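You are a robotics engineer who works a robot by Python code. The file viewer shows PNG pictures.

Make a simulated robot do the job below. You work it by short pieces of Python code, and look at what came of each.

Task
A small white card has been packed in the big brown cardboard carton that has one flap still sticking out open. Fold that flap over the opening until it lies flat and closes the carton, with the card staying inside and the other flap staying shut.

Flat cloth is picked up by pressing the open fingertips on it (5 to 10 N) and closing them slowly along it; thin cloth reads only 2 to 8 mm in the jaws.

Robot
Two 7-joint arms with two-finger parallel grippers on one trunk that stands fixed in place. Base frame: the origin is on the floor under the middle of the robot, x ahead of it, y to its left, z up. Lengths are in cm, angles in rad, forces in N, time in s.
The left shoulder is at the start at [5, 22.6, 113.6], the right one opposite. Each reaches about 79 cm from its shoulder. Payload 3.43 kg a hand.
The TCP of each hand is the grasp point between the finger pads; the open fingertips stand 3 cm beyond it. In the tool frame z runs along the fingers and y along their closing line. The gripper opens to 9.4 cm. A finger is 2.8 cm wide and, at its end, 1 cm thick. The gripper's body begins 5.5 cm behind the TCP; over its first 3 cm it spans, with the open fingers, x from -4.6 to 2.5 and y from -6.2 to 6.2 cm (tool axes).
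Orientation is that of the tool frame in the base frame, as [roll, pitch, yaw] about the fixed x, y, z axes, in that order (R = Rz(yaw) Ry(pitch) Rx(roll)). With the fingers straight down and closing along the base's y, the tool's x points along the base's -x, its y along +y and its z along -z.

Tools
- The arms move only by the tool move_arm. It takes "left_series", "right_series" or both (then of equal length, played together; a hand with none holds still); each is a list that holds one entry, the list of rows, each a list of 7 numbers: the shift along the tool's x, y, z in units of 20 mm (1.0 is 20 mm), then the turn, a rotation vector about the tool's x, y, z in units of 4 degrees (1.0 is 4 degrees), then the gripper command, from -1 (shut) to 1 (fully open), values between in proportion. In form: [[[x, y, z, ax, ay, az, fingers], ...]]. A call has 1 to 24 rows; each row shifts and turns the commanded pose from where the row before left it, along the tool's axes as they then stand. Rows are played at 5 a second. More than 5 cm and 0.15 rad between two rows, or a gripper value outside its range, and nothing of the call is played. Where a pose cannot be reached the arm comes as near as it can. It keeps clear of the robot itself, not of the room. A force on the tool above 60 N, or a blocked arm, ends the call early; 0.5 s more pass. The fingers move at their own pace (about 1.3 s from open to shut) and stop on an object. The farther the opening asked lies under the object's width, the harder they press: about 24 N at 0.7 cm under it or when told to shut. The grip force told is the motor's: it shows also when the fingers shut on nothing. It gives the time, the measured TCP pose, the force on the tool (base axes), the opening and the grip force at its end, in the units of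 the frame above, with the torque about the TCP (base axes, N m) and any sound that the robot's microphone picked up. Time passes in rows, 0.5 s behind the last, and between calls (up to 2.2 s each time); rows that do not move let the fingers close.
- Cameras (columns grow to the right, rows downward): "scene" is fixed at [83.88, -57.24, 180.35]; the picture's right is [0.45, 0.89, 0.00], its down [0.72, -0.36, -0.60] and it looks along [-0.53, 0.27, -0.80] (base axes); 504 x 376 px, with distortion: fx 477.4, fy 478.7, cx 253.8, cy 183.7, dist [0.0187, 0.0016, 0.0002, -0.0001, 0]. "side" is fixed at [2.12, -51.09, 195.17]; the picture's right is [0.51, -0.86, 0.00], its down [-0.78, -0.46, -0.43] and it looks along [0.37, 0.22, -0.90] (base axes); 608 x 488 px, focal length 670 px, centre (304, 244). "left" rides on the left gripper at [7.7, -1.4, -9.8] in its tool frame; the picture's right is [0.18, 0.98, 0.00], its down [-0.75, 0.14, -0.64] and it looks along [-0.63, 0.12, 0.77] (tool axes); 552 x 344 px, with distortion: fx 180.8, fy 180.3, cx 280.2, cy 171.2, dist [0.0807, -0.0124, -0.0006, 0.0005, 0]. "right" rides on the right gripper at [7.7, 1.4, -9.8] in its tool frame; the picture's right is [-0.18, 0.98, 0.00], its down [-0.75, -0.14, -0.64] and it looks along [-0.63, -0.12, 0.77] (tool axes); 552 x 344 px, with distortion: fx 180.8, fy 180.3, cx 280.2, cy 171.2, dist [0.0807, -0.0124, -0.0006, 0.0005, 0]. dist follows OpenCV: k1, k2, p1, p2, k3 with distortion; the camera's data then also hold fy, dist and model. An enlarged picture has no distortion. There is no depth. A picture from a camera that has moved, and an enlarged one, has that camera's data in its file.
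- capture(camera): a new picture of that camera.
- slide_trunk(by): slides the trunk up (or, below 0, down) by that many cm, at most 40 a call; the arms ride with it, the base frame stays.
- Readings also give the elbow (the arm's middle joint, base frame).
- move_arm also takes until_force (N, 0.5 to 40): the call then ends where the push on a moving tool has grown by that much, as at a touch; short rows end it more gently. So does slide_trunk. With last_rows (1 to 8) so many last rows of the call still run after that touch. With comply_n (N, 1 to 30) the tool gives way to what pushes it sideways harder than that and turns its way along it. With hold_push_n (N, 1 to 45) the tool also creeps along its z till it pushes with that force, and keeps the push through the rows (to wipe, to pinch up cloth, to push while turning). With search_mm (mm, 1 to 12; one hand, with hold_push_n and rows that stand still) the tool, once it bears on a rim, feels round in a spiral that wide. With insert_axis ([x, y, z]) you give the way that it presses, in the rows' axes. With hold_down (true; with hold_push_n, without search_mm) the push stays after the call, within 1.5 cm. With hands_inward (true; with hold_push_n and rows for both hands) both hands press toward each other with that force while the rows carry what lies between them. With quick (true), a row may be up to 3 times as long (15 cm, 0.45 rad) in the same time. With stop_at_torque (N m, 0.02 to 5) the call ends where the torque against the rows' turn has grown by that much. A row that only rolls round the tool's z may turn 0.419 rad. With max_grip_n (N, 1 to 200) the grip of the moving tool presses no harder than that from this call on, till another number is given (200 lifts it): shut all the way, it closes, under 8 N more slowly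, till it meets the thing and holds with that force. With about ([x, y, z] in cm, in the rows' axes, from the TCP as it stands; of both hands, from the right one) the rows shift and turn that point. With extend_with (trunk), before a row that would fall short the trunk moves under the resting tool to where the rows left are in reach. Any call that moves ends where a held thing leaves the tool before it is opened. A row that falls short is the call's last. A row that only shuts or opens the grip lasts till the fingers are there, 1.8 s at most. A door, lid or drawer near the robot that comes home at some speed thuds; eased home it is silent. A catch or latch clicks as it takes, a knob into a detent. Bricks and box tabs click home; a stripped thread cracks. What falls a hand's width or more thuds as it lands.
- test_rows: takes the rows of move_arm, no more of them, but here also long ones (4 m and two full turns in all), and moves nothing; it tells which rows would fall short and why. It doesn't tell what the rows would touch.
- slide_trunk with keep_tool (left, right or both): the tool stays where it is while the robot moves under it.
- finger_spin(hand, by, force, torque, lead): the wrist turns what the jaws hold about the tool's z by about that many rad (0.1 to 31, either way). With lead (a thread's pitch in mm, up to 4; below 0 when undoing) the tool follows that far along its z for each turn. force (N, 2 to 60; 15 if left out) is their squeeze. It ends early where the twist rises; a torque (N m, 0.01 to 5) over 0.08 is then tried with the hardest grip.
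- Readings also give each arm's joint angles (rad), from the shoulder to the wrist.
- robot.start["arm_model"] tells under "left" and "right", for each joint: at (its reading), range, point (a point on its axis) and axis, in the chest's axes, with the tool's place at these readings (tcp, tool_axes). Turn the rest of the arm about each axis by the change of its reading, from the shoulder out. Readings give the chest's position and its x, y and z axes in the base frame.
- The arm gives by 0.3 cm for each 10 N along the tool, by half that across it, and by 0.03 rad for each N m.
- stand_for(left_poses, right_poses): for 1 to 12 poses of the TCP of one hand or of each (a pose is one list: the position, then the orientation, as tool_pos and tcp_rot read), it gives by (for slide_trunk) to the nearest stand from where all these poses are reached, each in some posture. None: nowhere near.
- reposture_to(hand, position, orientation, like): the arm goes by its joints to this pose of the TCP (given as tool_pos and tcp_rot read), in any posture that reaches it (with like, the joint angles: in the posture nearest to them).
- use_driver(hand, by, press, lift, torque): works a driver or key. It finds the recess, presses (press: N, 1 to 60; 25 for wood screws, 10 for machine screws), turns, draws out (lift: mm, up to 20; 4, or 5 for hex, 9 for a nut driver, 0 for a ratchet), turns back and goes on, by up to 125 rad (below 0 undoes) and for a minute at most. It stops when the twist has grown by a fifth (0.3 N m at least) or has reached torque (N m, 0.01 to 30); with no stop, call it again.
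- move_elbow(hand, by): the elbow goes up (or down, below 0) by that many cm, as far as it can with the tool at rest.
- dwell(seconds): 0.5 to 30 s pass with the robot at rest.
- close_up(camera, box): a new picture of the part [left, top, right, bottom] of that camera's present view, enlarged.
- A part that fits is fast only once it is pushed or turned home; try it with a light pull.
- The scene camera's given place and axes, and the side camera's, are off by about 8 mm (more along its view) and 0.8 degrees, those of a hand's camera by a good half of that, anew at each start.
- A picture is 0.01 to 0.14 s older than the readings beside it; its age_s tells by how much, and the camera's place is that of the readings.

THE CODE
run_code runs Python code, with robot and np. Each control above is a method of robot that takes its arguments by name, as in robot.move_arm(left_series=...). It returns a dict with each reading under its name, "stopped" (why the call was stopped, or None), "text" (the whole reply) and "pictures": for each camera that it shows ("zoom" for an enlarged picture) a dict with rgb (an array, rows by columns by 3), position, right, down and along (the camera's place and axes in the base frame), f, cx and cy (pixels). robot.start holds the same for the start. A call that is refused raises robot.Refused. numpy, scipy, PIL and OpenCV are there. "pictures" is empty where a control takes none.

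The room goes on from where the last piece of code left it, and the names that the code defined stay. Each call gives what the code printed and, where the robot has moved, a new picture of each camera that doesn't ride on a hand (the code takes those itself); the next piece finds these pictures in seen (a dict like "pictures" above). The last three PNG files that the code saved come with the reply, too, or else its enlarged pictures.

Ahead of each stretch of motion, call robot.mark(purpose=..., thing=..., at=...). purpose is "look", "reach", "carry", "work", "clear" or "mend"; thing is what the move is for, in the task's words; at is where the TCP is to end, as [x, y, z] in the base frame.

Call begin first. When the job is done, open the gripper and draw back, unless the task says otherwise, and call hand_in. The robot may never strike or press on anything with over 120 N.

Request:
begin()

```text
The code runs in /workdir/runs/start0.
clock: 0.0
left_tool_pos: [34.75, -1.42, 129.93]
left_tcp_rot: [-3.142, 0.002, 3.141]
left_ft_force: [0.4, -0.2, 0.5]
left_ft_torque: [0.02, 0.0, 0.01]
left_width: 9.4
left_grip_force: 0.0
left_joint angles: [2.349, 0.093, -1.419, 1.18, -0.874, 2.011, -1.831]
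left_elbow: [26.71, 23.38, 135.31]
right_tool_pos: [22.93, -25.94, 125.76]
right_tcp_rot: [-3.142, -0.001, 3.139]
right_ft_force: [0.3, 1.0, -1.4]
right_ft_torque: [-0.04, 0.01, 0.02]
right_width: 9.44
right_grip_force: 0.0
right_joint angles: [0.166, 2.267, 0.695, 1.984, -0.522, 1.88, -2.339]
right_elbow: [3.0, -44.71, 134.08]
trunk travel left (down, up): [-16.4, 10.3]
chest position: [0.09, 0.07, 113.72]
chest axes: [[1.0, -0.0002, 0.0], [0.0002, 1.0, 0.0], [0.0, 0.0, 1.0]]
at 0 s; pictures: scene, side
```

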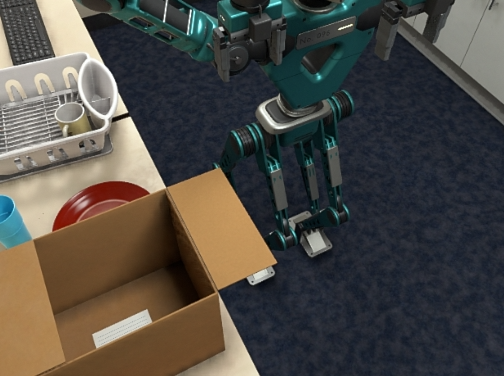

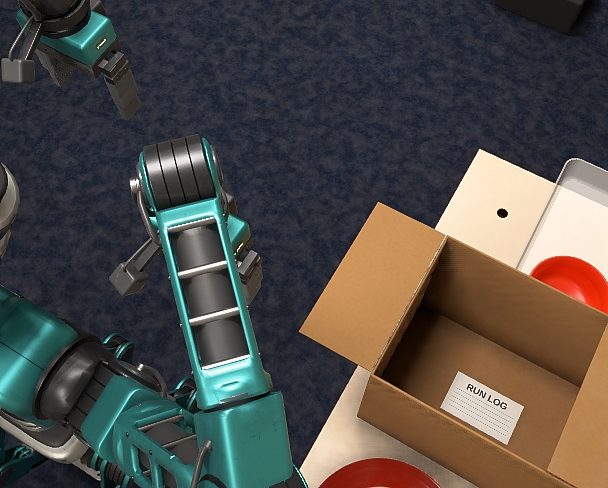

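```python
from PIL import Image
import json
print(robot.start.keys())
print(robot.start['arm_model'])
P=robot.start['pictures']
for k,v in P.items():
    print(k,{a:b for a,b in v.items() if a!='rgb'})
def save(p,name,s=1):
    im=Image.fromarray(np.asarray(p['rgb']).astype(np.uint8))
    if s!=1: im=im.resize((int(im.width*s),int(im.height*s)),Image.LANCZOS)
    im.save(name)
l=robot.capture(camera='left'); r=robot.capture(camera='right')
print(l['text'])
save(l['pictures']['left'],'l.png',2); save(r['pictures']['right'],'r.png',2)
save(P['scene'],'s.png',2)
```

```text
dict_keys(['stopped', 'text', 'clock', 'left_tool_pos', 'left_tcp_rot', 'left_ft_force', 'left_ft_torque', 'left_width', 'left_grip_force', 'left_joint angles', 'left_elbow', 'right_tool_pos', 'right_tcp_rot', 'right_ft_force', 'right_ft_torque', 'right_width', 'right_grip_force', 'right_joint angles', 'right_elbow', 'trunk travel left (down, up)', 'chest position', 'chest axes', 'pictures', 'arm_model'])
{'left': {'at': [2.34869, 0.09303, -1.41878, 1.17949, -0.87476, 2.00992, -1.8305], 'range': [[-1.15192, 2.96706], [-0.40143, 2.56563], [-2.56563, 2.56563], [0.03491, 2.51327], [-2.86234, 2.86234], [-2.00713, 2.00713], [-3.00197, 3.00197]], 'point': [[5.0, 16.12, 0.0], [5.0, 22.56, 0.0], [11.46, 23.41, 6.37], [26.47, 23.42, 21.57], [30.0, 16.11, 26.74], [34.66, -1.37, 35.25], [34.66, -1.37, 29.75]], 'axis': [[0.0, -1.0, 0.0], [-0.7018, 0.0, 0.7124], [-0.7093, -0.0929, -0.6987], [0.7037, -0.1508, -0.6943], [-0.2328, 0.8744, -0.4258], [0.9663, 0.2573, 0.0], [-0.0001, 0.0007, 1.0]], 'slides': [False, False, False, False, False, False, False], 'tcp': [34.66, -1.38, 16.25], 'tool_axes': [[-1.0, -0.0005, -0.0001], [-0.0005, 1.0, -0.0007], [0.0001, -0.0007, -1.0]]}, 'right': {'at': [0.1665, 2.26806, 0.69377, 1.98444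, -0.52238, 1.88007, -2.33961], 'range': [[-1.15192, 2.96706], [-0.40143, 2.56563], [-2.56563, 2.56563], [0.03491, 2.51327], [-2.86234, 2.86234], [-2.00713, 2.00713], [-3.00197, 3.00197]], 'point': [[5.0, -16.12, 0.0], [5.0, -22.56, 0.0], [4.03, -29.55, 5.77], [3.12, -45.03, 20.46], [9.7, -39.67, 24.98], [22.95, -25.99, 31.07], [22.95, -25.99, 25.57]], 'axis': [[0.0, -1.0, 0.0], [-0.9862, 0.0, -0.1658], [-0.1064, -0.7666, 0.6332], [-0.7284, 0.4936, 0.4752], [0.6626, 0.6841, 0.3049], [-0.7183, 0.6957, 0.0], [0.0003, 0.0004, -1.0]], 'slides': [False, False, False, False, False, False, False], 'tcp': [22.96, -25.98, 12.07], 'tool_axes': [[-1.0, 0.0006, -0.0003], [0.0006, 1.0, 0.0004], [0.0003, 0.0004, -1.0]]}}
scene {'position': array([ 83.88, -57.24, 180.35]), 'right': array([0.454, 0.891, 0.   ]), 'down': array([ 0.716 , -0.3648, -0.5952]), 'along': array([-0.5304,  0.2702, -0.8035]), 'f': 477.4, 'cx': 253.8, 'cy': 183.7, 'fy': 478.7, 'dist': array([ 0.0187,  0.0016,  0.0002, -0.0001,  0.    ]), 'model': 'radial', 'age_s': 0.028}
right {'position': array([ 15.22, -24.69, 135.38]), 'right': array([ 0.1858,  0.9826, -0.    ]), 'down': array([ 0.7533, -0.1425,  0.6421]), 'along': array([ 0.631 , -0.1193, -0.7665]), 'f': 180.8, 'cx': 280.2, 'cy': 171.2, 'fy': 180.3, 'dist': array([ 0.0807, -0.0124, -0.0006,  0.0005,  0.    ]), 'model': 'radial', 'age_s': 0.045}
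left {'position': array([ 26.86,  -2.8 , 139.65]), 'right': array([-1.846e-01,  9.828e-01, -3.000e-04]), 'down': array([0.7539, 0.1418, 0.6415]), 'along': array([ 0.6305,  0.1183, -0.7671]), 'f': 180.8, 'cx': 280.2, 'cy': 171.2, 'fy': 180.3, 'dist': array([ 0.0807, -0.0124, -0.0006,  0.0005,  0.    ]), 'model': 'radial', 'age_s': 0.043}
side {'position': array([  2.12, -51.09, 195.17]), 'right': array([ 0.5088, -0.8609,  0.    ]), 'down': array([-0.7779, -0.4598, -0.4283]), 'along': array([ 0.3687,  0.2179, -0.9036]), 'f': 670.4, 'cx': 304.0, 'cy': 244.0, 'age_s': 0.044}
taken
at 0 s; pictures: l.png, r.png, s.png
```

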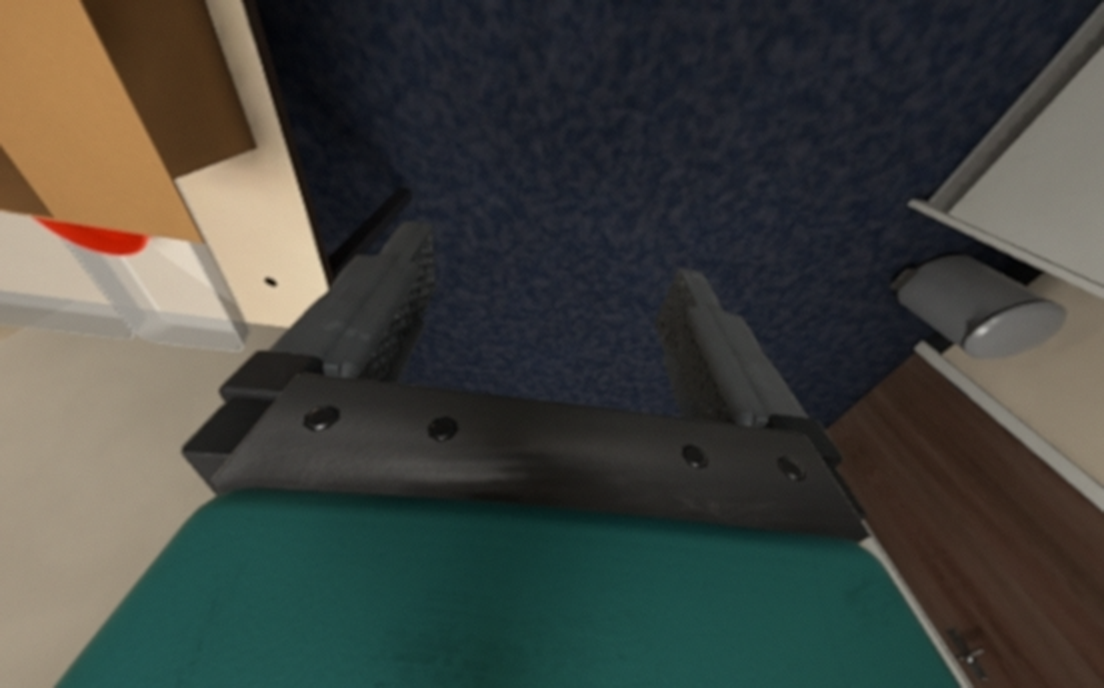

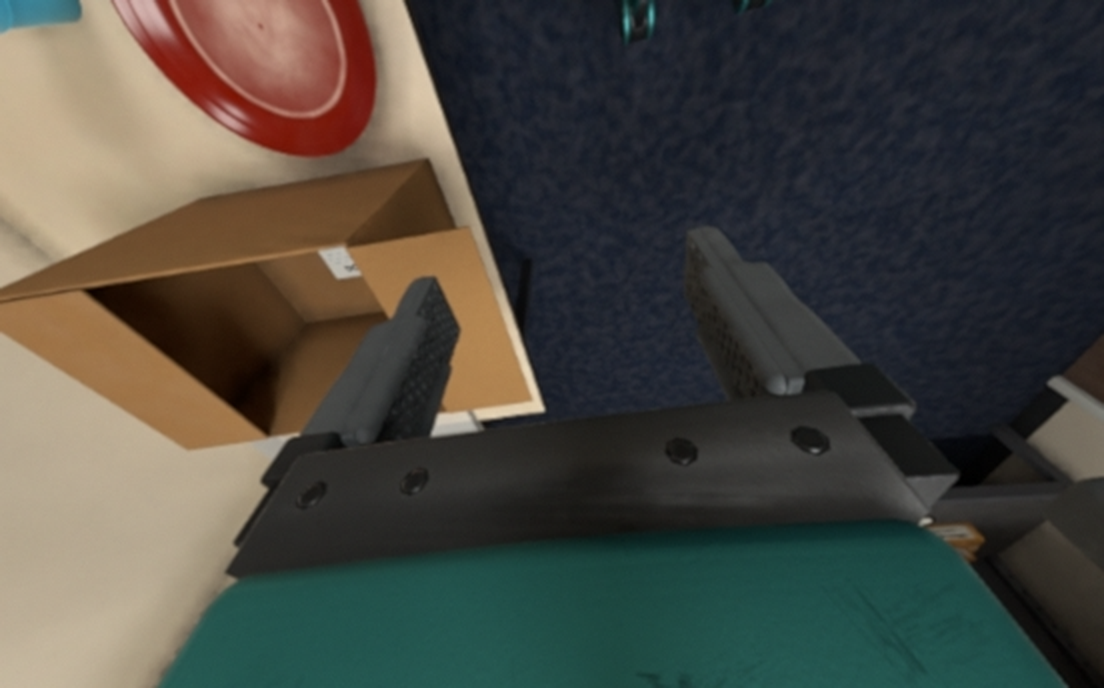

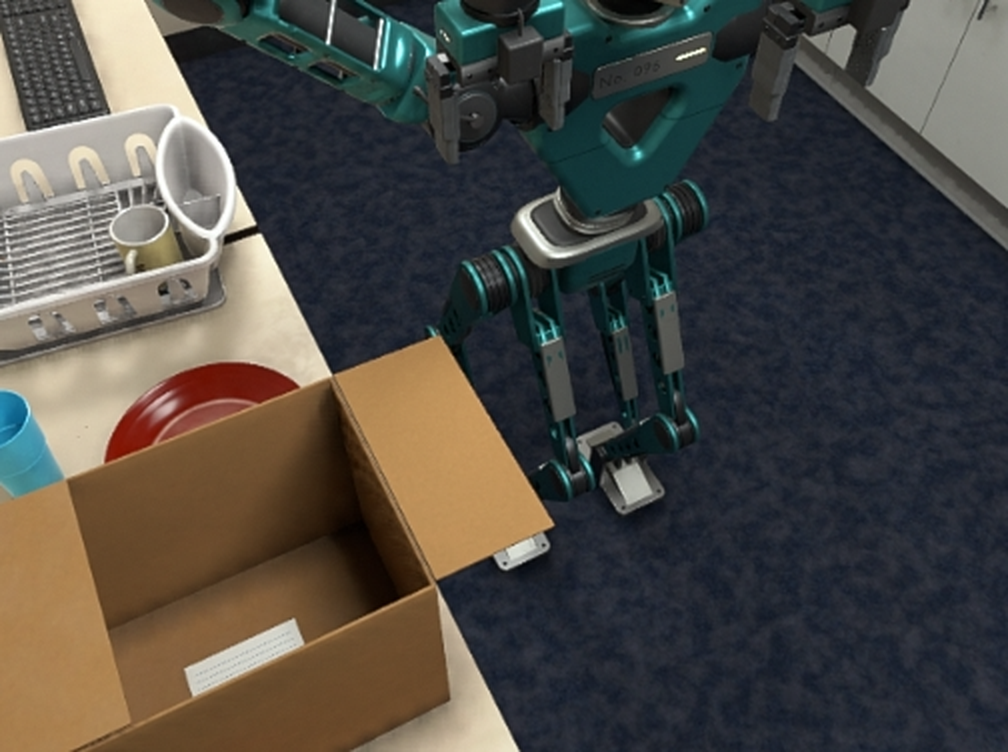

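```python
z1=robot.close_up(camera='scene',box=[130,150,310,376])['pictures']['zoom']
z2=robot.close_up(camera='side',box=[280,180,480,430])['pictures']['zoom']
z3=robot.close_up(camera='scene',box=[0,196,180,376])['pictures']['zoom']
for z,n in ((z1,'z1'),(z2,'z2'),(z3,'z3')):
    print({a:b for a,b in z.items() if a!='rgb'},z['rgb'].shape); save(z,n+'.png')
```

```text
{'position': array([ 83.88, -57.24, 180.35]), 'right': array([0.454, 0.891, 0.   ]), 'down': array([ 0.716 , -0.3648, -0.5952]), 'along': array([-0.5304,  0.2702, -0.8035]), 'f': 799.5, 'cx': 308.4, 'cy': 56.1, 'age_s': 0.028} (376, 504, 3)
{'position': array([  2.12, -51.09, 195.17]), 'right': array([ 0.5088, -0.8609,  0.    ]), 'down': array([-0.7779, -0.4598, -0.4283]), 'along': array([ 0.3687,  0.2179, -0.9036]), 'f': 1308.6, 'cx': 155.6, 'cy': 124.9, 'age_s': 0.044} (488, 608, 3)
{'position': array([ 83.88, -57.24, 180.35]), 'right': array([0.454, 0.891, 0.   ]), 'down': array([ 0.716 , -0.3648, -0.5952]), 'along': array([-0.5304,  0.2702, -0.8035]), 'f': 1004.2, 'cx': 541.5, 'cy': -25.6, 'age_s': 0.028} (376, 504, 3)
at 0 s; pictures: z1.png, z2.png, z3.png
```

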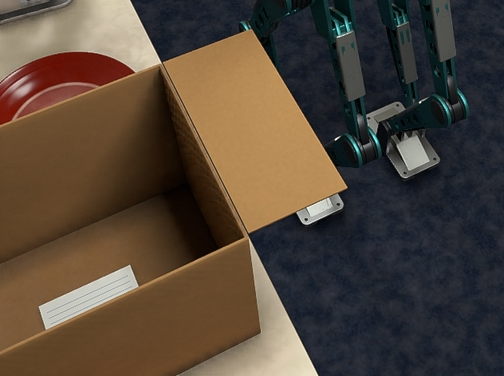

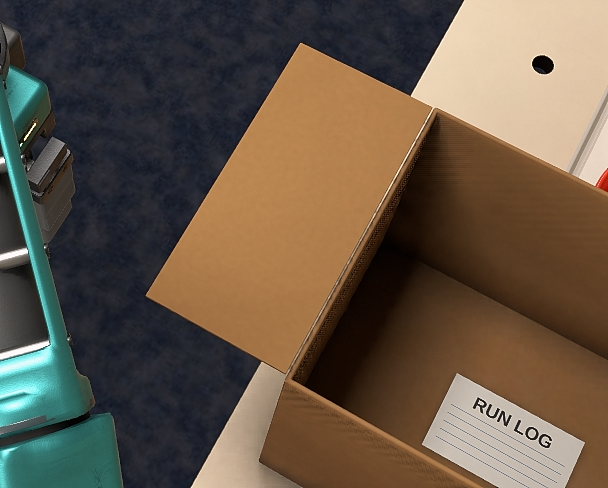

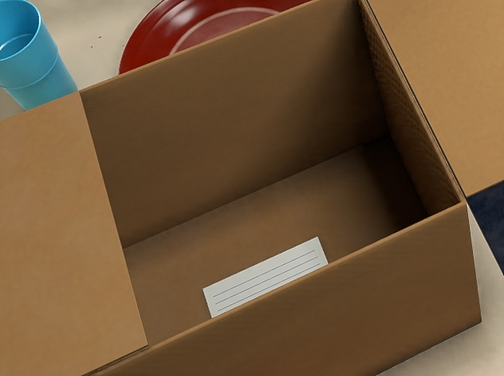

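```python
import cv2
def ray(p,u,v):
    fx=p['f'];fy=p.get('fy',fx)
    if 'dist' in p:
        K=np.array([[fx,0,p['cx']],[0,fy,p['cy']],[0,0,1.]])
        x,y=cv2.undistortPoints(np.array([[[u,v]]],float),K,np.array(p['dist']))[0,0]
    else: x=(u-p['cx'])/fx;y=(v-p['cy'])/fy
    d=x*p['right']+y*p['down']+p['along']
    return np.array(p['position']),d/np.linalg.norm(d)
def tri(*obs):
    A=np.zeros((3,3));b=np.zeros(3);rs=[ray(*o) for o in obs]
    for o,d in rs:
        M=np.eye(3)-np.outer(d,d);A+=M;b+=M@o
    X=np.linalg.solve(A,b)
    return X,[round(float(np.linalg.norm(np.cross(X-o,d))),2) for o,d in rs]
def atz(p,u,v,z):
    o,d=ray(p,u,v);return o+d*(z-o[2])/d[2]
def proj(p,X):
    d=np.array(X)-p['position'];c=np.array([d@p['right'],d@p['down'],d@p['along']])
    x,y=c[:2]/c[2]
    if 'dist' in p:
        k1,k2,p1,p2,k3=p['dist'];r=x*x+y*y;s=1+k1*r+k2*r*r
        x,y=x*s+2*p1*x*y+p2*(r+2*x*x),y*s+p1*(r+2*y*y)+2*p2*x*y
    return np.array([p['cx']+p['f']*x,p['cy']+p.get('fy',p['f'])*y])
np.set_printoptions(precision=2,suppress=True)
L=l['pictures']['left'];R_=r['pictures']['right']
pts={'hinge near':((z1,163,63),(z2,286,374)),'hinge far':((z1,248,234),(z2,433,107)),
'tip near':((z1,251,30),(z2,146,296)),'tip far':((z1,347,188),(z2,301,43)),
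'card':((z1,130.5,265),(z2,422,445))}
for k,o in pts.items(): print(k,*tri(*o))
print('with hands')
print(tri((z1,163,63),(z2,286,374),(R_,347/2,246/2)))
print(tri((z1,251,30),(z2,146,296),(R_,469/2,227/2)))
print(tri((z1,347,188),(z2,301,43),(R_,533/2,400/2),(L,203/2,242/2)))
print(tri((z1,248,234),(z2,433,107),(L,53/2,217/2)))
print('bottom near',tri((z2,259,460),(R_,428/2,158/2)))
print('bottom far',tri((z1,260,332),(L,256/2,148/2)))
print('shut flap edge near',tri((z3,79,92),(R_,86/2,290/2)))
print('shut flap edge far',tri((z3,148,345),(R_,270/2,436/2)))
```

```text
hinge near [ 27.04 -47.2  104.6 ] [0.21, 0.21]
hinge far [ 51.15 -47.15 104.76] [0.26, 0.26]
tip near [ 27.   -35.82 104.31] [0.26, 0.26]
tip far [ 51.06 -35.72 104.53] [0.24, 0.24]
card [ 35.48 -59.57  75.85] [0.22, 0.22]
with hands
(array([ 26.75, -47.01, 103.77]), [0.4, 0.53, 0.47])
(array([ 26.8 , -35.53, 103.68]), [0.45, 0.41, 0.41])
(array([ 50.86, -35.37, 103.42]), [0.4, 0.75, 0.26, 0.45])
(array([ 50.89, -47.04, 103.76]), [0.3, 0.76, 0.63])
bottom near (array([ 26.54, -47.21,  74.25]), [0.59, 0.59])
bottom far (array([ 50.87, -47.58,  73.03]), [0.07, 0.07])
shut flap edge near (array([ 26.58, -73.1 , 103.56]), [0.34, 0.34])
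shut flap edge far (array([ 50.75, -73.03, 103.41]), [0.34, 0.34])
at 0 s; pictures: none, as the robot has not moved
```

```python
from scipy.spatial.transform import Rotation as Rot, Slerp
def Rb(b):
    b=np.radians(b);return np.array([[0,np.sin(b),-np.cos(b)],[1,0,0],[0,-np.cos(b),-np.sin(b)]]).T
def pose(res,h='right'): return np.array(res[h+'_tool_pos'],float),Rot.from_euler('xyz',res[h+'_tcp_rot']).as_matrix()
def rows(p0,poses,g=1.0):
    out=[];p,R=p0
    for q,S in poses:
        out.append([*(R.T@(q-p)/2),*(Rot.from_matrix(R.T@S).as_rotvec()/np.radians(4)),g]);p,R=q,S
    return [[[float(x) for x in r] for r in out]]
H=np.array([38.8,-47.1,103.7]);FL=11.55
def fold_pose(th,b0=30,b1=85,r=8.5):
    t=np.radians(th);u=np.array([0,np.cos(t),np.sin(t)]);n=np.array([0,np.sin(t),-np.cos(t)])
    if th<=b0:
        R=Rb(b0);return H+FL*u+(1.4+0.2)*R[:,0],R
    s=(th-b0)/(180-b0);b=b0+(b1-b0)*(s*s*(3-2*s));R=Rb(b)
    T=H+r*u+(0.2+1.4*abs(R[:,0]@n))*n
    return T-3*R[:,2],R
for th in range(-10,181,10): print(th,fold_pose(th)[0],Rot.from_matrix(fold_pose(th)[1]).as_euler('xyz'))
p0=pose(robot.start)
pre=(np.array([38.8,-29.5,102.8]),Rb(30))
def path(a,b,n,ctrl=None):
    sl=Slerp([0,1],Rot.from_matrix([a[1],b[1]]));out=[]
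    w=np.minimum(1,np.minimum(np.arange(1,n+1),np.arange(n,0,-1))/4.);S=np.cumsum(w)/w.sum()
    for s in np.clip(S,0,1):
        c=(a[0]+b[0])/2 if ctrl is None else np.array(ctrl)
        out.append(((1-s)**2*a[0]+2*s*(1-s)*c+s*s*b[0],sl(s).as_matrix()))
    return out
ap=path(p0,pre,18,ctrl=[35,-25,113])
rw=rows(p0,ap);A=np.array(rw[0]);print(np.linalg.norm(A[:,:3],axis=1).max()*2,np.linalg.norm(A[:,3:6],axis=1).max()*np.radians(4))
print(robot.test_rows(right_series=rw)['text'])
full=ap[2::3]+[fold_pose(t) for t in (-10,0,15,30,45,60,75,90,105,120,135,150,165,180)]
print(robot.test_rows(right_series=rows(p0,full))['text'])
```

```text
-10 [ 38.8  -34.93 100.31] [3.14 1.05 1.57]
0 [ 38.8  -34.75 102.31] [3.14 1.05 1.57]
10 [ 38.8  -34.93 104.32] [3.14 1.05 1.57]
20 [ 38.8  -35.45 106.26] [3.14 1.05 1.57]
30 [ 38.8  -36.3  108.09] [3.14 1.05 1.57]
40 [ 38.8  -36.99 109.48] [3.14 1.03 1.57]
50 [ 38.8  -37.93 110.84] [3.14 1.   1.57]
60 [ 38.8  -39.14 112.07] [3.14 0.95 1.57]
70 [ 38.8  -40.56 113.12] [3.14 0.88 1.57]
80 [ 38.8  -42.16 113.93] [3.14 0.8  1.57]
90 [ 38.8  -43.88 114.48] [3.14 0.71 1.57]
100 [ 38.8  -45.68 114.73] [3.14 0.62 1.57]
110 [ 38.8  -47.48 114.67] [3.14 0.52 1.57]
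120 [ 38.8  -49.23 114.3 ] [3.14 0.43 1.57]
130 [ 38.8  -50.87 113.63] [3.14 0.34 1.57]
140 [ 38.8  -52.34 112.68] [3.14 0.26 1.57]
150 [ 38.8  -53.57 111.47] [3.14 0.19 1.57]
160 [ 38.8  -54.52 110.05] [3.14 0.13 1.57]
170 [ 38.8  -55.12 108.46] [3.14 0.1  1.57]
180 [ 38.8  -55.34 107.01] [3.14 0.09 1.57]
2.20928048216811 0.12147327011555083
right hand would fall short: row 16, 17 (row 16: joint 2, 6 at its end (1 is at the shoulder); short by 0.6 cm and 0.052 rad; another posture of the arm reaches the last pose; with extend_with the robot looks for a place from which the rows are in reach)
right hand would fall short: row 6 (row 6: joint 2, 6 at its end (1 is at the shoulder); short by 1.8 cm and 0.14 rad; another posture of the arm reaches the last pose; with extend_with the robot looks for a place from which the rows are in reach)
at 0 s; pictures: scene, side
```

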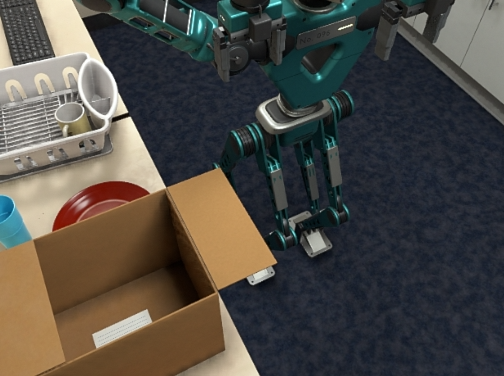

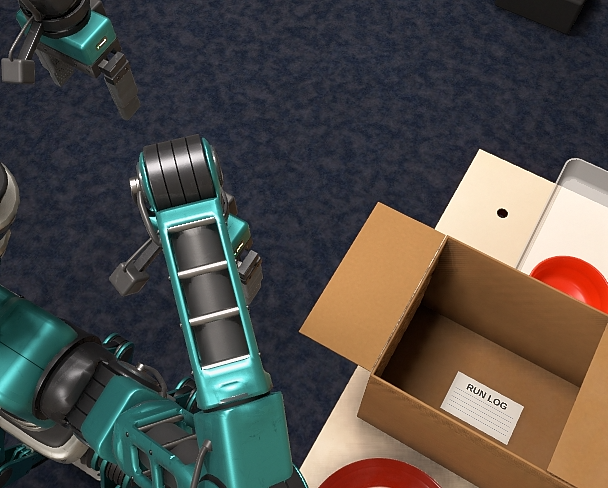

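```python
M=robot.start['arm_model']['right'];CH=np.array(robot.start['chest position'])
def fk(q,ch=CH):
    R=np.eye(3);t=np.zeros(3);J=[];pts=[]
    for i in range(7):
        a=np.array(M['axis'][i]);p=np.array(M['point'][i])
        J.append((R@a,R@p+t+ch))
        Ri=Rot.from_rotvec(a*(q[i]-M['at'][i])).as_matrix()
        t=R@(p-Ri@p)+t;R=R@Ri
    return R@np.array(M['tcp'])+t+ch,R@np.array(M['tool_axes']).T,J
def track(q,poses):
    q=np.array(q,float);out=[]
    for p,S in poses:
        for it in range(30):
            x,R,J=fk(q);e=np.r_[(p-x)/30,Rot.from_matrix(S@R.T).as_rotvec()]
            Jm=np.array([np.r_[np.cross(a,x-c)/30,a] for a,c in J]).T
            q=q+0.5*np.linalg.pinv(Jm)@e
        out.append((q.copy(),J[3][1],J[5][1]))
    return out
def Rh(b,psi): return Rot.from_euler('z',psi,degrees=True).as_matrix()@Rb(b)
q0=robot.start['right_joint angles']
for b,psi in ((30,0),(30,20),(25,30),(25,45),(20,60)):
    pre=(np.array([35,-30.5,102.]),Rh(b,psi))
    ap=path(p0,pre,16,ctrl=[30,-25,112])
    o=track(q0,ap);print(b,psi,*o[-1], 'max',np.abs([x[0] for x in o]).max(0))
    print(robot.test_rows(right_series=rows(p0,ap+[(np.array([38.8,-35,100.5]),pre[1])]))['text'])
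```

```text
30 0 [-0.57  3.28  0.24  2.18 -1.13  1.2  -0.39] [ 22.81 -17.89 138.05] [ 35.   -14.04 111.49] max [0.57 3.28 0.68 2.4  1.15 1.86 2.31]
every row is in reach
30 20 [-0.52  3.15  0.32  2.4  -1.53  1.19 -0.28] [ 21.76 -21.62 139.19] [ 29.37 -15.04 111.49] max [0.52 3.15 0.69 2.51 1.53 1.86 2.31]
every row is in reach
25 30 [-0.57  3.1   0.35  2.5  -1.77  1.33 -0.17] [ 23.06 -23.21 138.29] [ 26.38 -15.59 110.02] max [0.57 3.1  0.69 2.6  1.77 1.86 2.32]
right hand would fall short: row 9, 10, 11, 12, 13, 14, 15, 16, 17 (row 9: joint 4 at its end (1 is at the shoulder); short by 1.1 cm and 0.052 rad; another posture of the arm reaches the last pose; with extend_with the robot looks for a place from which the rows are in reach)
25 45 [-0.61  2.83  0.35  2.65 -2.16  1.51 -0.24] [ 23.27 -31.06 136.59] [ 22.82 -18.32 110.02] max [0.61 2.83 0.69 2.7  2.16 1.86 2.32]
right hand would fall short: row 8, 9, 10, 11, 12, 13, 14, 15, 16, 17 (row 8: joint 4 at its end (1 is at the shoulder); short by 0.4 cm and 0.017 rad; another posture of the arm reaches the last pose; with extend_with the robot looks for a place from which the rows are in reach)
20 60 [-0.72  2.5   0.28  2.76 -2.69  1.76 -0.49] [ 22.71 -40.29 131.03] [ 19.53 -21.57 108.49] max [0.72 2.5  0.69 2.81 2.69 1.86 2.32]
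right hand would fall short: row 8, 9, 10, 11, 12, 13, 14, 15, 16, 17 (row 8: joint 4 at its end (1 is at the shoulder); short by 1.6 cm and 0.07 rad; the last pose is in reach with the trunk moved by 10.0 cm; with extend_with the robot looks for a place from which the rows are in reach)
at 0 s; pictures: scene, side
```

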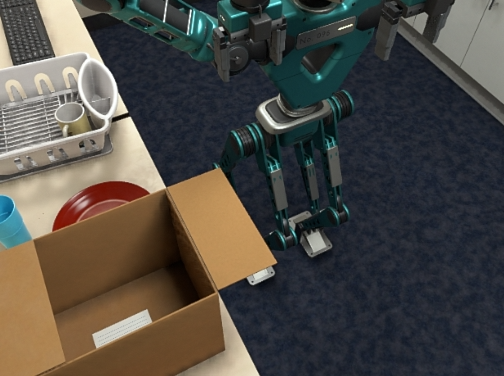

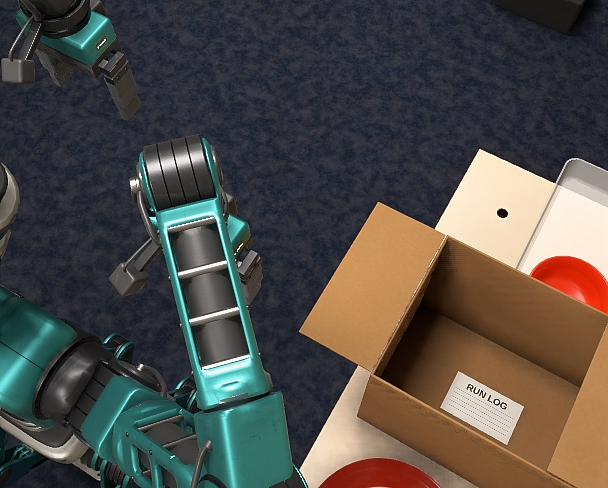

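```python
from scipy.optimize import minimize
RG=np.array(M['range'])
def margin(p,S,q=(0,2.4,0.5,2.1,-1,1.8,-0.5)):
    def eq(v):
        x,R,J=fk(v[:7]);return np.r_[(p-x)/30,Rot.from_matrix(S@R.T).as_rotvec()]
    o=minimize(lambda v:-v[7],np.r_[q,0],constraints=[{'type':'eq','fun':eq},{'type':'ineq','fun':lambda v:np.r_[v[:7]-RG[:,0]-v[7],RG[:,1]-v[:7]-v[7]]}],method='SLSQP')
    return o.x,fk(o.x[:7])[2][3][1]
for b,psi in ((30,0),(35,0),(40,0),(30,15),(35,15),(30,25)):
    for p in ([38,-30.8,102.5],[38.8,-35,100.5],[38.8,-36.5,108.5]):
        print(b,psi,p,*margin(np.array(p),Rh(b,psi)))
```

```text
30 0 [38, -30.8, 102.5] [-0.99  2.57  0.83  2.07 -1.61  2.02 -0.31 -0.01] [ 27.93 -37.58 127.06]
30 0 [38.8, -35, 100.5] [-0.98  2.49  0.71  2.06 -1.73  1.94 -0.38  0.07] [ 26.68 -39.79 126.43]
30 0 [38.8, -36.5, 108.5] [-0.69  2.49  0.63  2.07 -1.63  1.93 -0.58  0.07] [ 22.14 -39.96 131.92]
35 0 [38, -30.8, 102.5] [-0.97  2.53  0.85  2.08 -1.59  1.97 -0.34  0.04] [ 26.97 -38.78 127.24]
35 0 [38.8, -35, 100.5] [-0.95  2.45  0.72  2.07 -1.71  1.89 -0.42  0.12] [ 25.6  -40.94 126.61]
35 0 [38.8, -36.5, 108.5] [-0.66  2.45  0.64  2.06 -1.6   1.89 -0.61  0.12] [ 21.13 -40.94 131.88]
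40 0 [38, -30.8, 102.5] [-0.94  2.48  0.86  2.09 -1.57  1.92 -0.38  0.09] [ 25.96 -39.98 127.34]
40 0 [38.8, -35, 100.5] [-0.92  2.4   0.73  2.08 -1.69  1.84 -0.46  0.17] [ 24.47 -42.06 126.69]
40 0 [38.8, -36.5, 108.5] [-0.63  2.41  0.64  2.05 -1.57  1.85 -0.65  0.15] [ 20.12 -41.88 131.75]
30 15 [38, -30.8, 102.5] [-0.95  2.52  0.81  2.24 -1.8   1.96 -0.42  0.04] [ 26.69 -38.97 127.47]
30 15 [38.8, -35, 100.5] [-0.92  2.43  0.67  2.23 -1.94  1.87 -0.49  0.13] [ 25.07 -41.35 126.84]
30 15 [38.8, -36.5, 108.5] [-0.61  2.41  0.61  2.23 -1.81  1.85 -0.7   0.16] [ 19.79 -41.99 131.91]
35 15 [38, -30.8, 102.5] [-0.92  2.47  0.83  2.24 -1.77  1.91 -0.47  0.1 ] [ 25.62 -40.22 127.55]
35 15 [38.8, -35, 100.5] [-0.89  2.38  0.69  2.23 -1.91  1.82 -0.54  0.19] [ 23.86 -42.53 126.88]
35 15 [38.8, -36.5, 108.5] [-0.58  2.37  0.62  2.22 -1.77  1.81 -0.75  0.2 ] [ 18.75 -42.92 131.69]
30 25 [38, -30.8, 102.5] [-0.91  2.47  0.79  2.35 -1.93  1.91 -0.51  0.09] [ 25.53 -40.21 127.68]
30 25 [38.8, -35, 100.5] [-0.86  2.39  0.61  2.34 -2.08  1.8  -0.56  0.18] [ 23.62 -42.42 127.36]
30 25 [38.8, -36.5, 108.5] [-0.5   2.39  0.51  2.34 -1.91  1.72 -0.78  0.18] [ 17.52 -42.54 132.97]
at 0 s; pictures: none, as the robot has not moved
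```

```python
B0=40
pre=(np.array([38.8,-30.5,103.6]),Rb(B0))
ap=path(p0,pre,17,ctrl=[35,-28,114])
rw=rows(p0,ap)
t1=robot.test_rows(right_series=rw)['text']
full=ap[1::3]+[fold_pose(t,B0) for t in (-10,0,15,30,45,60,75,90,105,120,135,150,165,180)]
t2=robot.test_rows(right_series=rows(p0,full))['text'];print(t1,t2)
if 'every row' in t1 and 'every row' in t2:
    robot.mark(purpose='reach',thing='open flap of the carton',at=pre[0].tolist())
    res=robot.move_arm(right_series=rw);print(res['text']);cur=pre
    R2=robot.capture(camera='right')['pictures']['right'];save(R2,'r.png',2)
    for X in ([26.8,-35.5,103.7],[50.9,-35.5,103.7],[26.8,-47.1,103.7],[50.9,-47.1,103.7]):print(proj(R2,X)*2)
```

```text
every row is in reach every row is in reach
clock: 3.9
left_tool_pos: [34.77, -1.41, 129.92]
left_tcp_rot: [-3.14, 0.002, 3.141]
left_ft_force: [-0.6, -0.6, -0.1]
left_ft_torque: [-0.02, -0.03, 0.01]
left_width: 9.4
left_grip_force: 0.0
left_joint angles: [2.349, 0.093, -1.419, 1.176, -0.874, 2.011, -1.831]
left_elbow: [26.71, 23.38, 135.31]
right_tool_pos: [38.96, -30.56, 103.46]
right_tcp_rot: [3.135, 0.871, 1.564]
right_ft_force: [0.0, 0.3, 0.1]
right_ft_torque: [-0.01, -0.03, -0.01]
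right_width: 9.44
right_grip_force: 0.1
right_joint angles: [-0.843, 2.557, 0.77, 2.049, -1.508, 1.836, -0.417]
right_elbow: [25.3, -38.44, 130.0]
right joints allow a turn about the tool's z of: [3.316, -2.443]
trunk travel left (down, up): [-16.4, 10.3]
chest position: [0.1, 0.07, 113.67]
chest axes: [[1.0, 0.0, -0.0001], [0.0, 1.0, 0.0], [0.0001, 0.0, 1.0]]
[338.66 373.4 ]
[857.53 296.08]
[442.03 360.46]
[746.8  315.32]
at 4 s; pictures: scene, side, r.png
```

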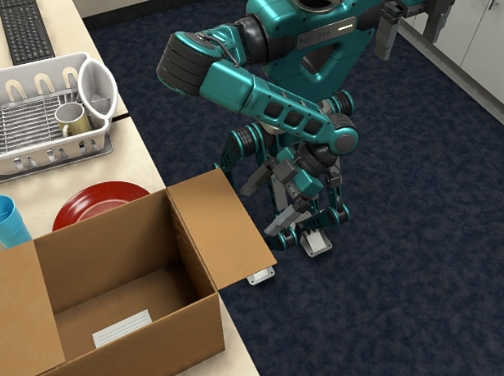

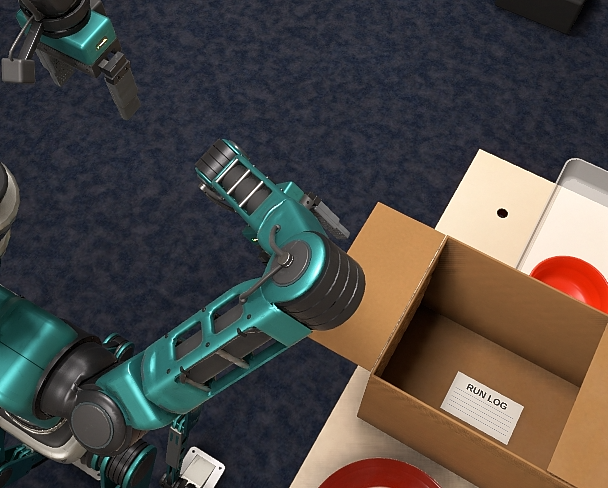

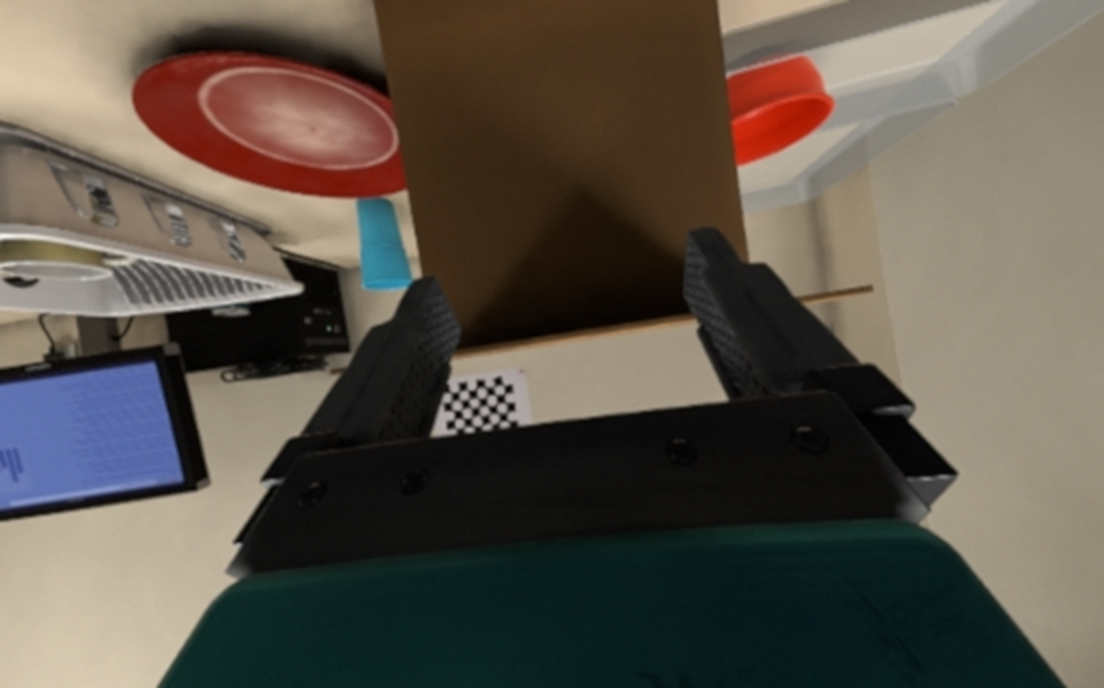

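```python
za=robot.close_up(camera='scene',box=[200,160,320,280])['pictures']['zoom']
zb=robot.close_up(camera='side',box=[300,180,460,270])['pictures']['zoom']
p,R=pose(res)
def draw(z,Xs,name,s=2):
    im=cv2.resize(np.ascontiguousarray(z['rgb']).astype(np.uint8),None,fx=s,fy=s,interpolation=cv2.INTER_CUBIC)
    for X in Xs:
        u=proj(z,X)*s;cv2.circle(im,(int(u[0]),int(u[1])),3,(255,0,255),-1)
    Image.fromarray(im).save(name)
Xs=[p+R@np.array([a,b,3]) for a in (-1.4,1.4) for b in (-5.7,-4.7,4.7,5.7)]
Fs=[[26.8,-35.5,103.7],[50.9,-35.5,103.7],[26.8,-47.1,103.7],[50.9,-47.1,103.7]]
draw(za,Xs+Fs,'za.png');draw(zb,Xs+Fs,'zb.png');draw(R2,Xs+Fs,'r.png')
print(tri((z1,251,30),(z2,146,296),(R_,469/2,227/2),(R2,331/2,371/2)))
print(tri((z1,347,188),(z2,301,43),(R_,533/2,400/2),(L,203/2,242/2),(R2,872/2,289/2)))
```

```text
(array([ 26.73, -35.47, 103.59]), [0.48, 0.5, 0.3, 0.23])
(array([ 50.94, -35.33, 103.43]), [0.49, 0.67, 0.25, 0.52, 0.34])
at 4 s; pictures: za.png, zb.png, r.png
```

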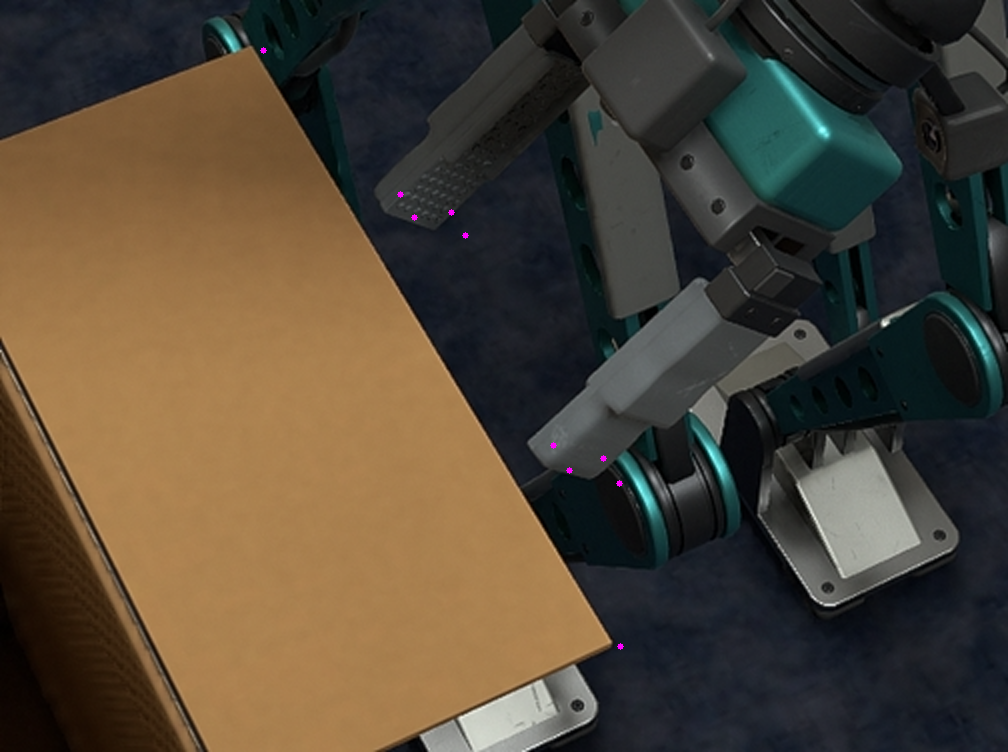

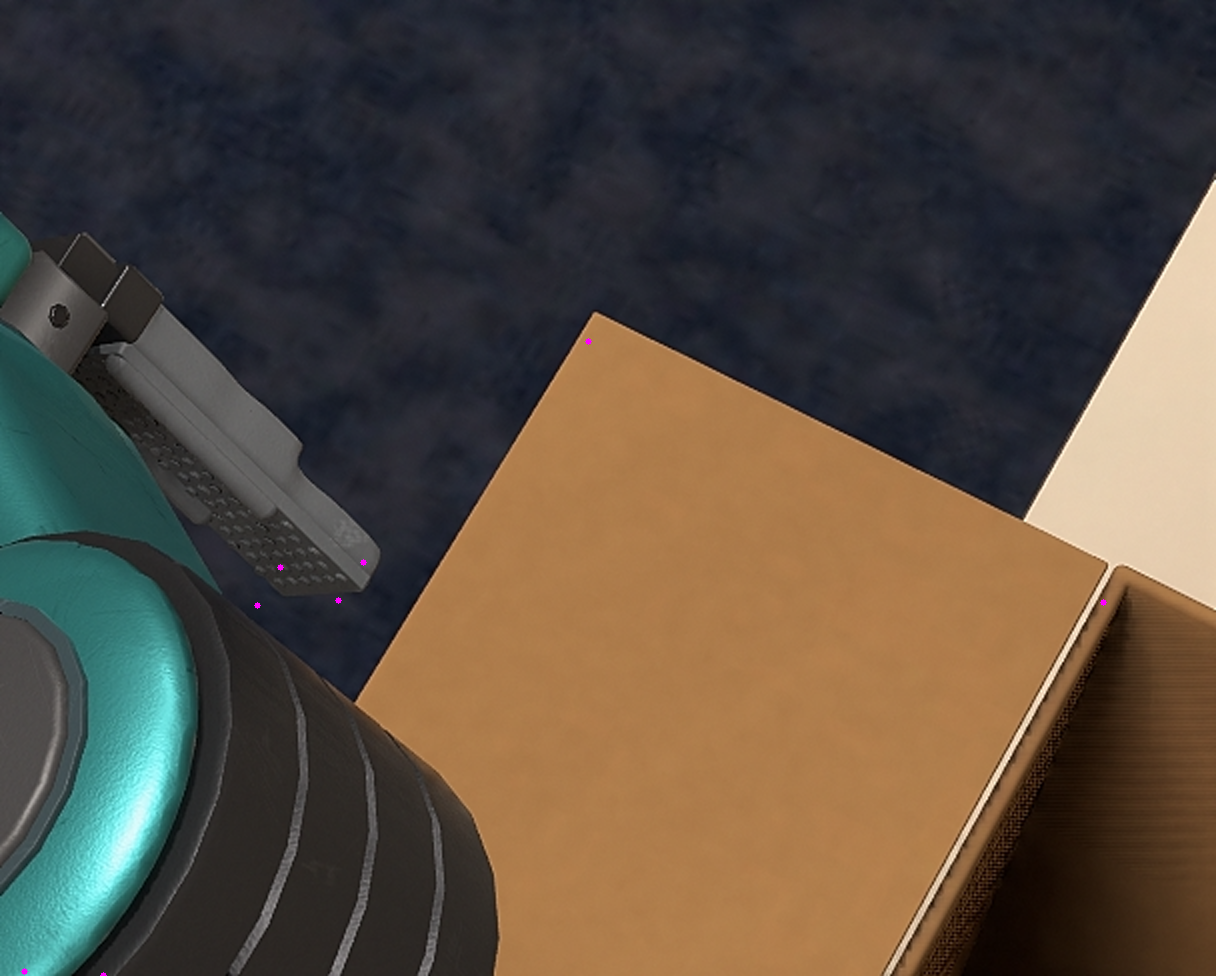

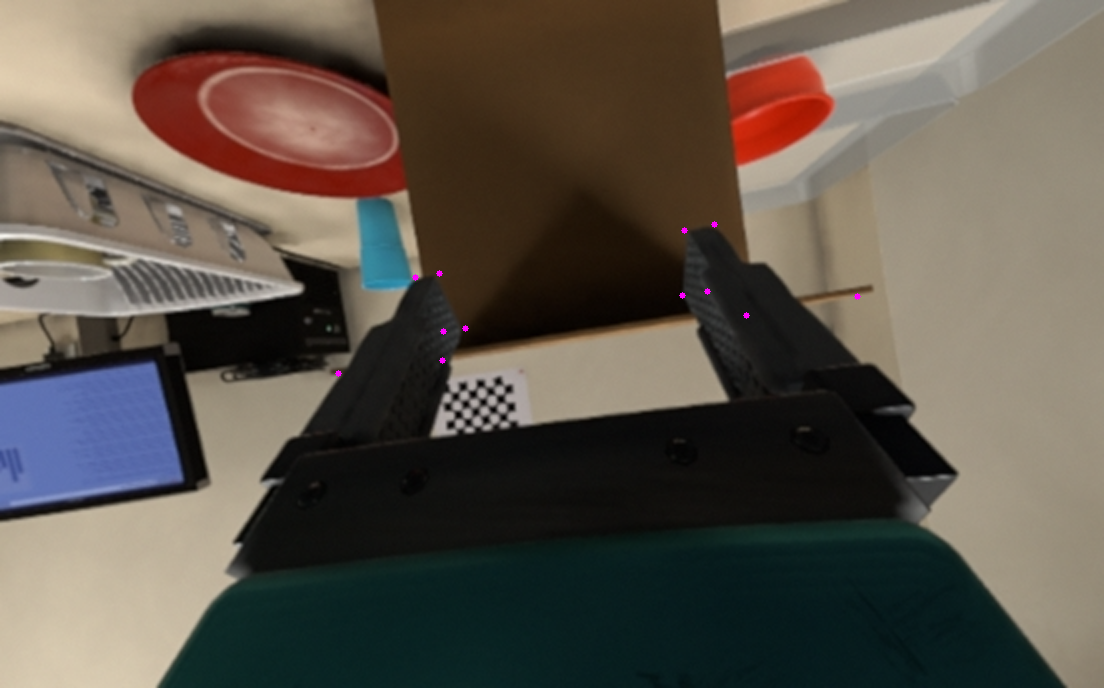

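```python
H=np.array([38.8,-46.85,103.5])
seq=[(np.array([38.8,y,z]),Rb(B0)) for y,z in ((-31.0,102.9),(-31.8,102.1),(-32.8,101.5),(-33.8,101.3),(-34.25,101.7))]+[fold_pose(t,B0) for t in range(0,76,5)]
robot.mark(purpose='work',thing='open flap of the carton',at=seq[-1][0].tolist())
res=robot.move_arm(right_series=rows(cur,seq),until_force=7);cur=seq[-1]
def rep(res):
    print('\n'.join(x for x in res['text'].split('\n') if not x.startswith(('left_','chest axes'))),res['stopped'])
rep(res);print(cur[0])
R3=robot.capture(camera='right')['pictures']['right'];save(R3,'r.png',2)
za=robot.close_up(camera='scene',box=[130,150,310,376])['pictures']['zoom'];save(za,'za.png')
```

```text
clock: 12.0
right_tool_pos: [38.95, -41.34, 113.57]
right_tcp_rot: [3.14, 0.748, 1.571]
right_ft_force: [1.0, -0.3, 0.6]
right_ft_torque: [-0.01, -0.01, 0.04]
right_width: 9.44
right_grip_force: 0.1
right_joint angles: [-0.407, 2.295, 0.548, 1.943, -1.538, 1.827, -0.937]
right_elbow: [15.02, -44.82, 132.36]
right joints allow a turn about the tool's z of: [3.84, -1.92]
trunk travel left (down, up): [-16.4, 10.3]
chest position: [0.09, -0.04, 113.66] None
[ 38.8  -41.22 113.53]
at 12 s; pictures: scene, side, r.png, za.png
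```

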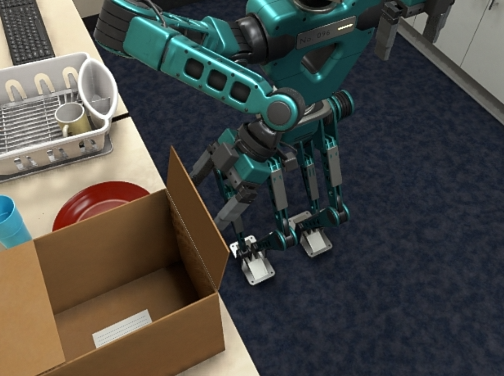

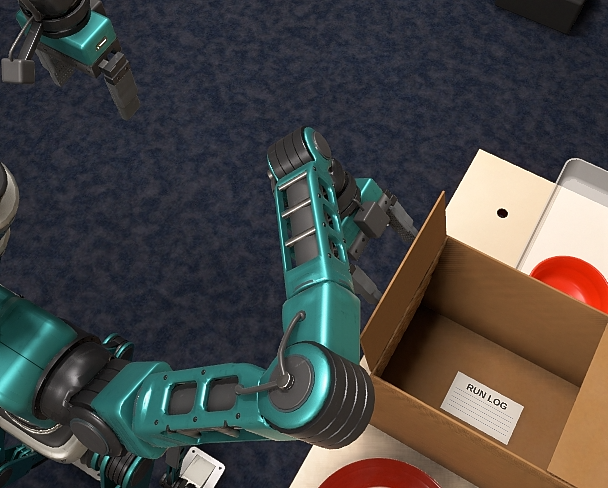

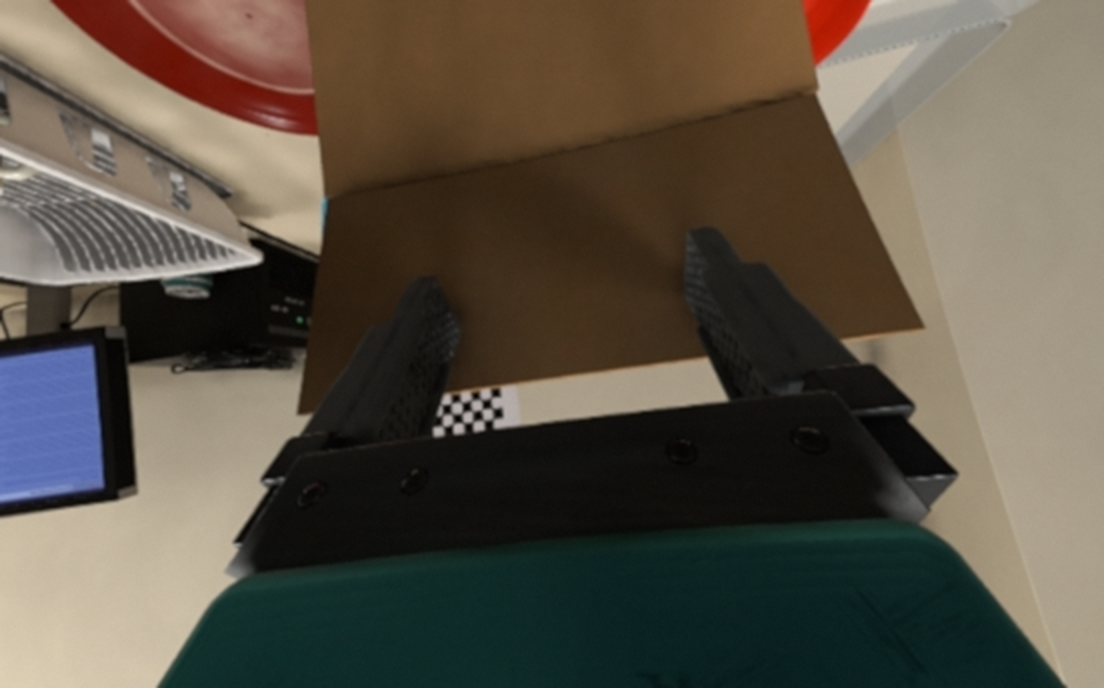

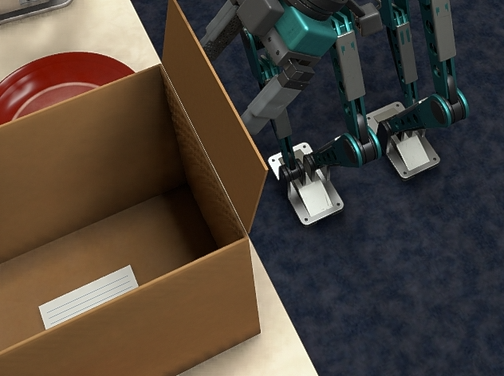

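```python
seq=[fold_pose(t,B0) for t in range(80,171,5)]
robot.mark(purpose='work',thing='open flap of the carton',at=seq[-1][0].tolist())
res=robot.move_arm(right_series=rows(cur,seq),until_force=6);cur=seq[-1]
rep(res);print(cur[0])
R4=robot.capture(camera='right')['pictures']['right'];save(R4,'r.png',2)
za=robot.close_up(camera='scene',box=[100,210,250,340])['pictures']['zoom'];save(za,'za.png',2)
```

```text
clock: 19.1
right_tool_pos: [38.97, -54.92, 108.25]
right_tcp_rot: [-3.139, 0.101, 1.575]
right_ft_force: [0.5, 0.4, 0.0]
right_ft_torque: [0.02, -0.03, 0.0]
right_width: 9.44
right_grip_force: 0.0
right_joint angles: [-0.267, 1.927, 0.328, 1.44, -1.335, 1.656, -1.592]
right_elbow: [9.88, -50.86, 123.76]
right joints allow a turn about the tool's z of: [4.712, -1.396]
trunk travel left (down, up): [-16.4, 10.3]
chest position: [0.05, 0.1, 113.61] None
[ 38.8  -54.87 108.26]
at 19 s; pictures: scene, side, r.png, za.png
```

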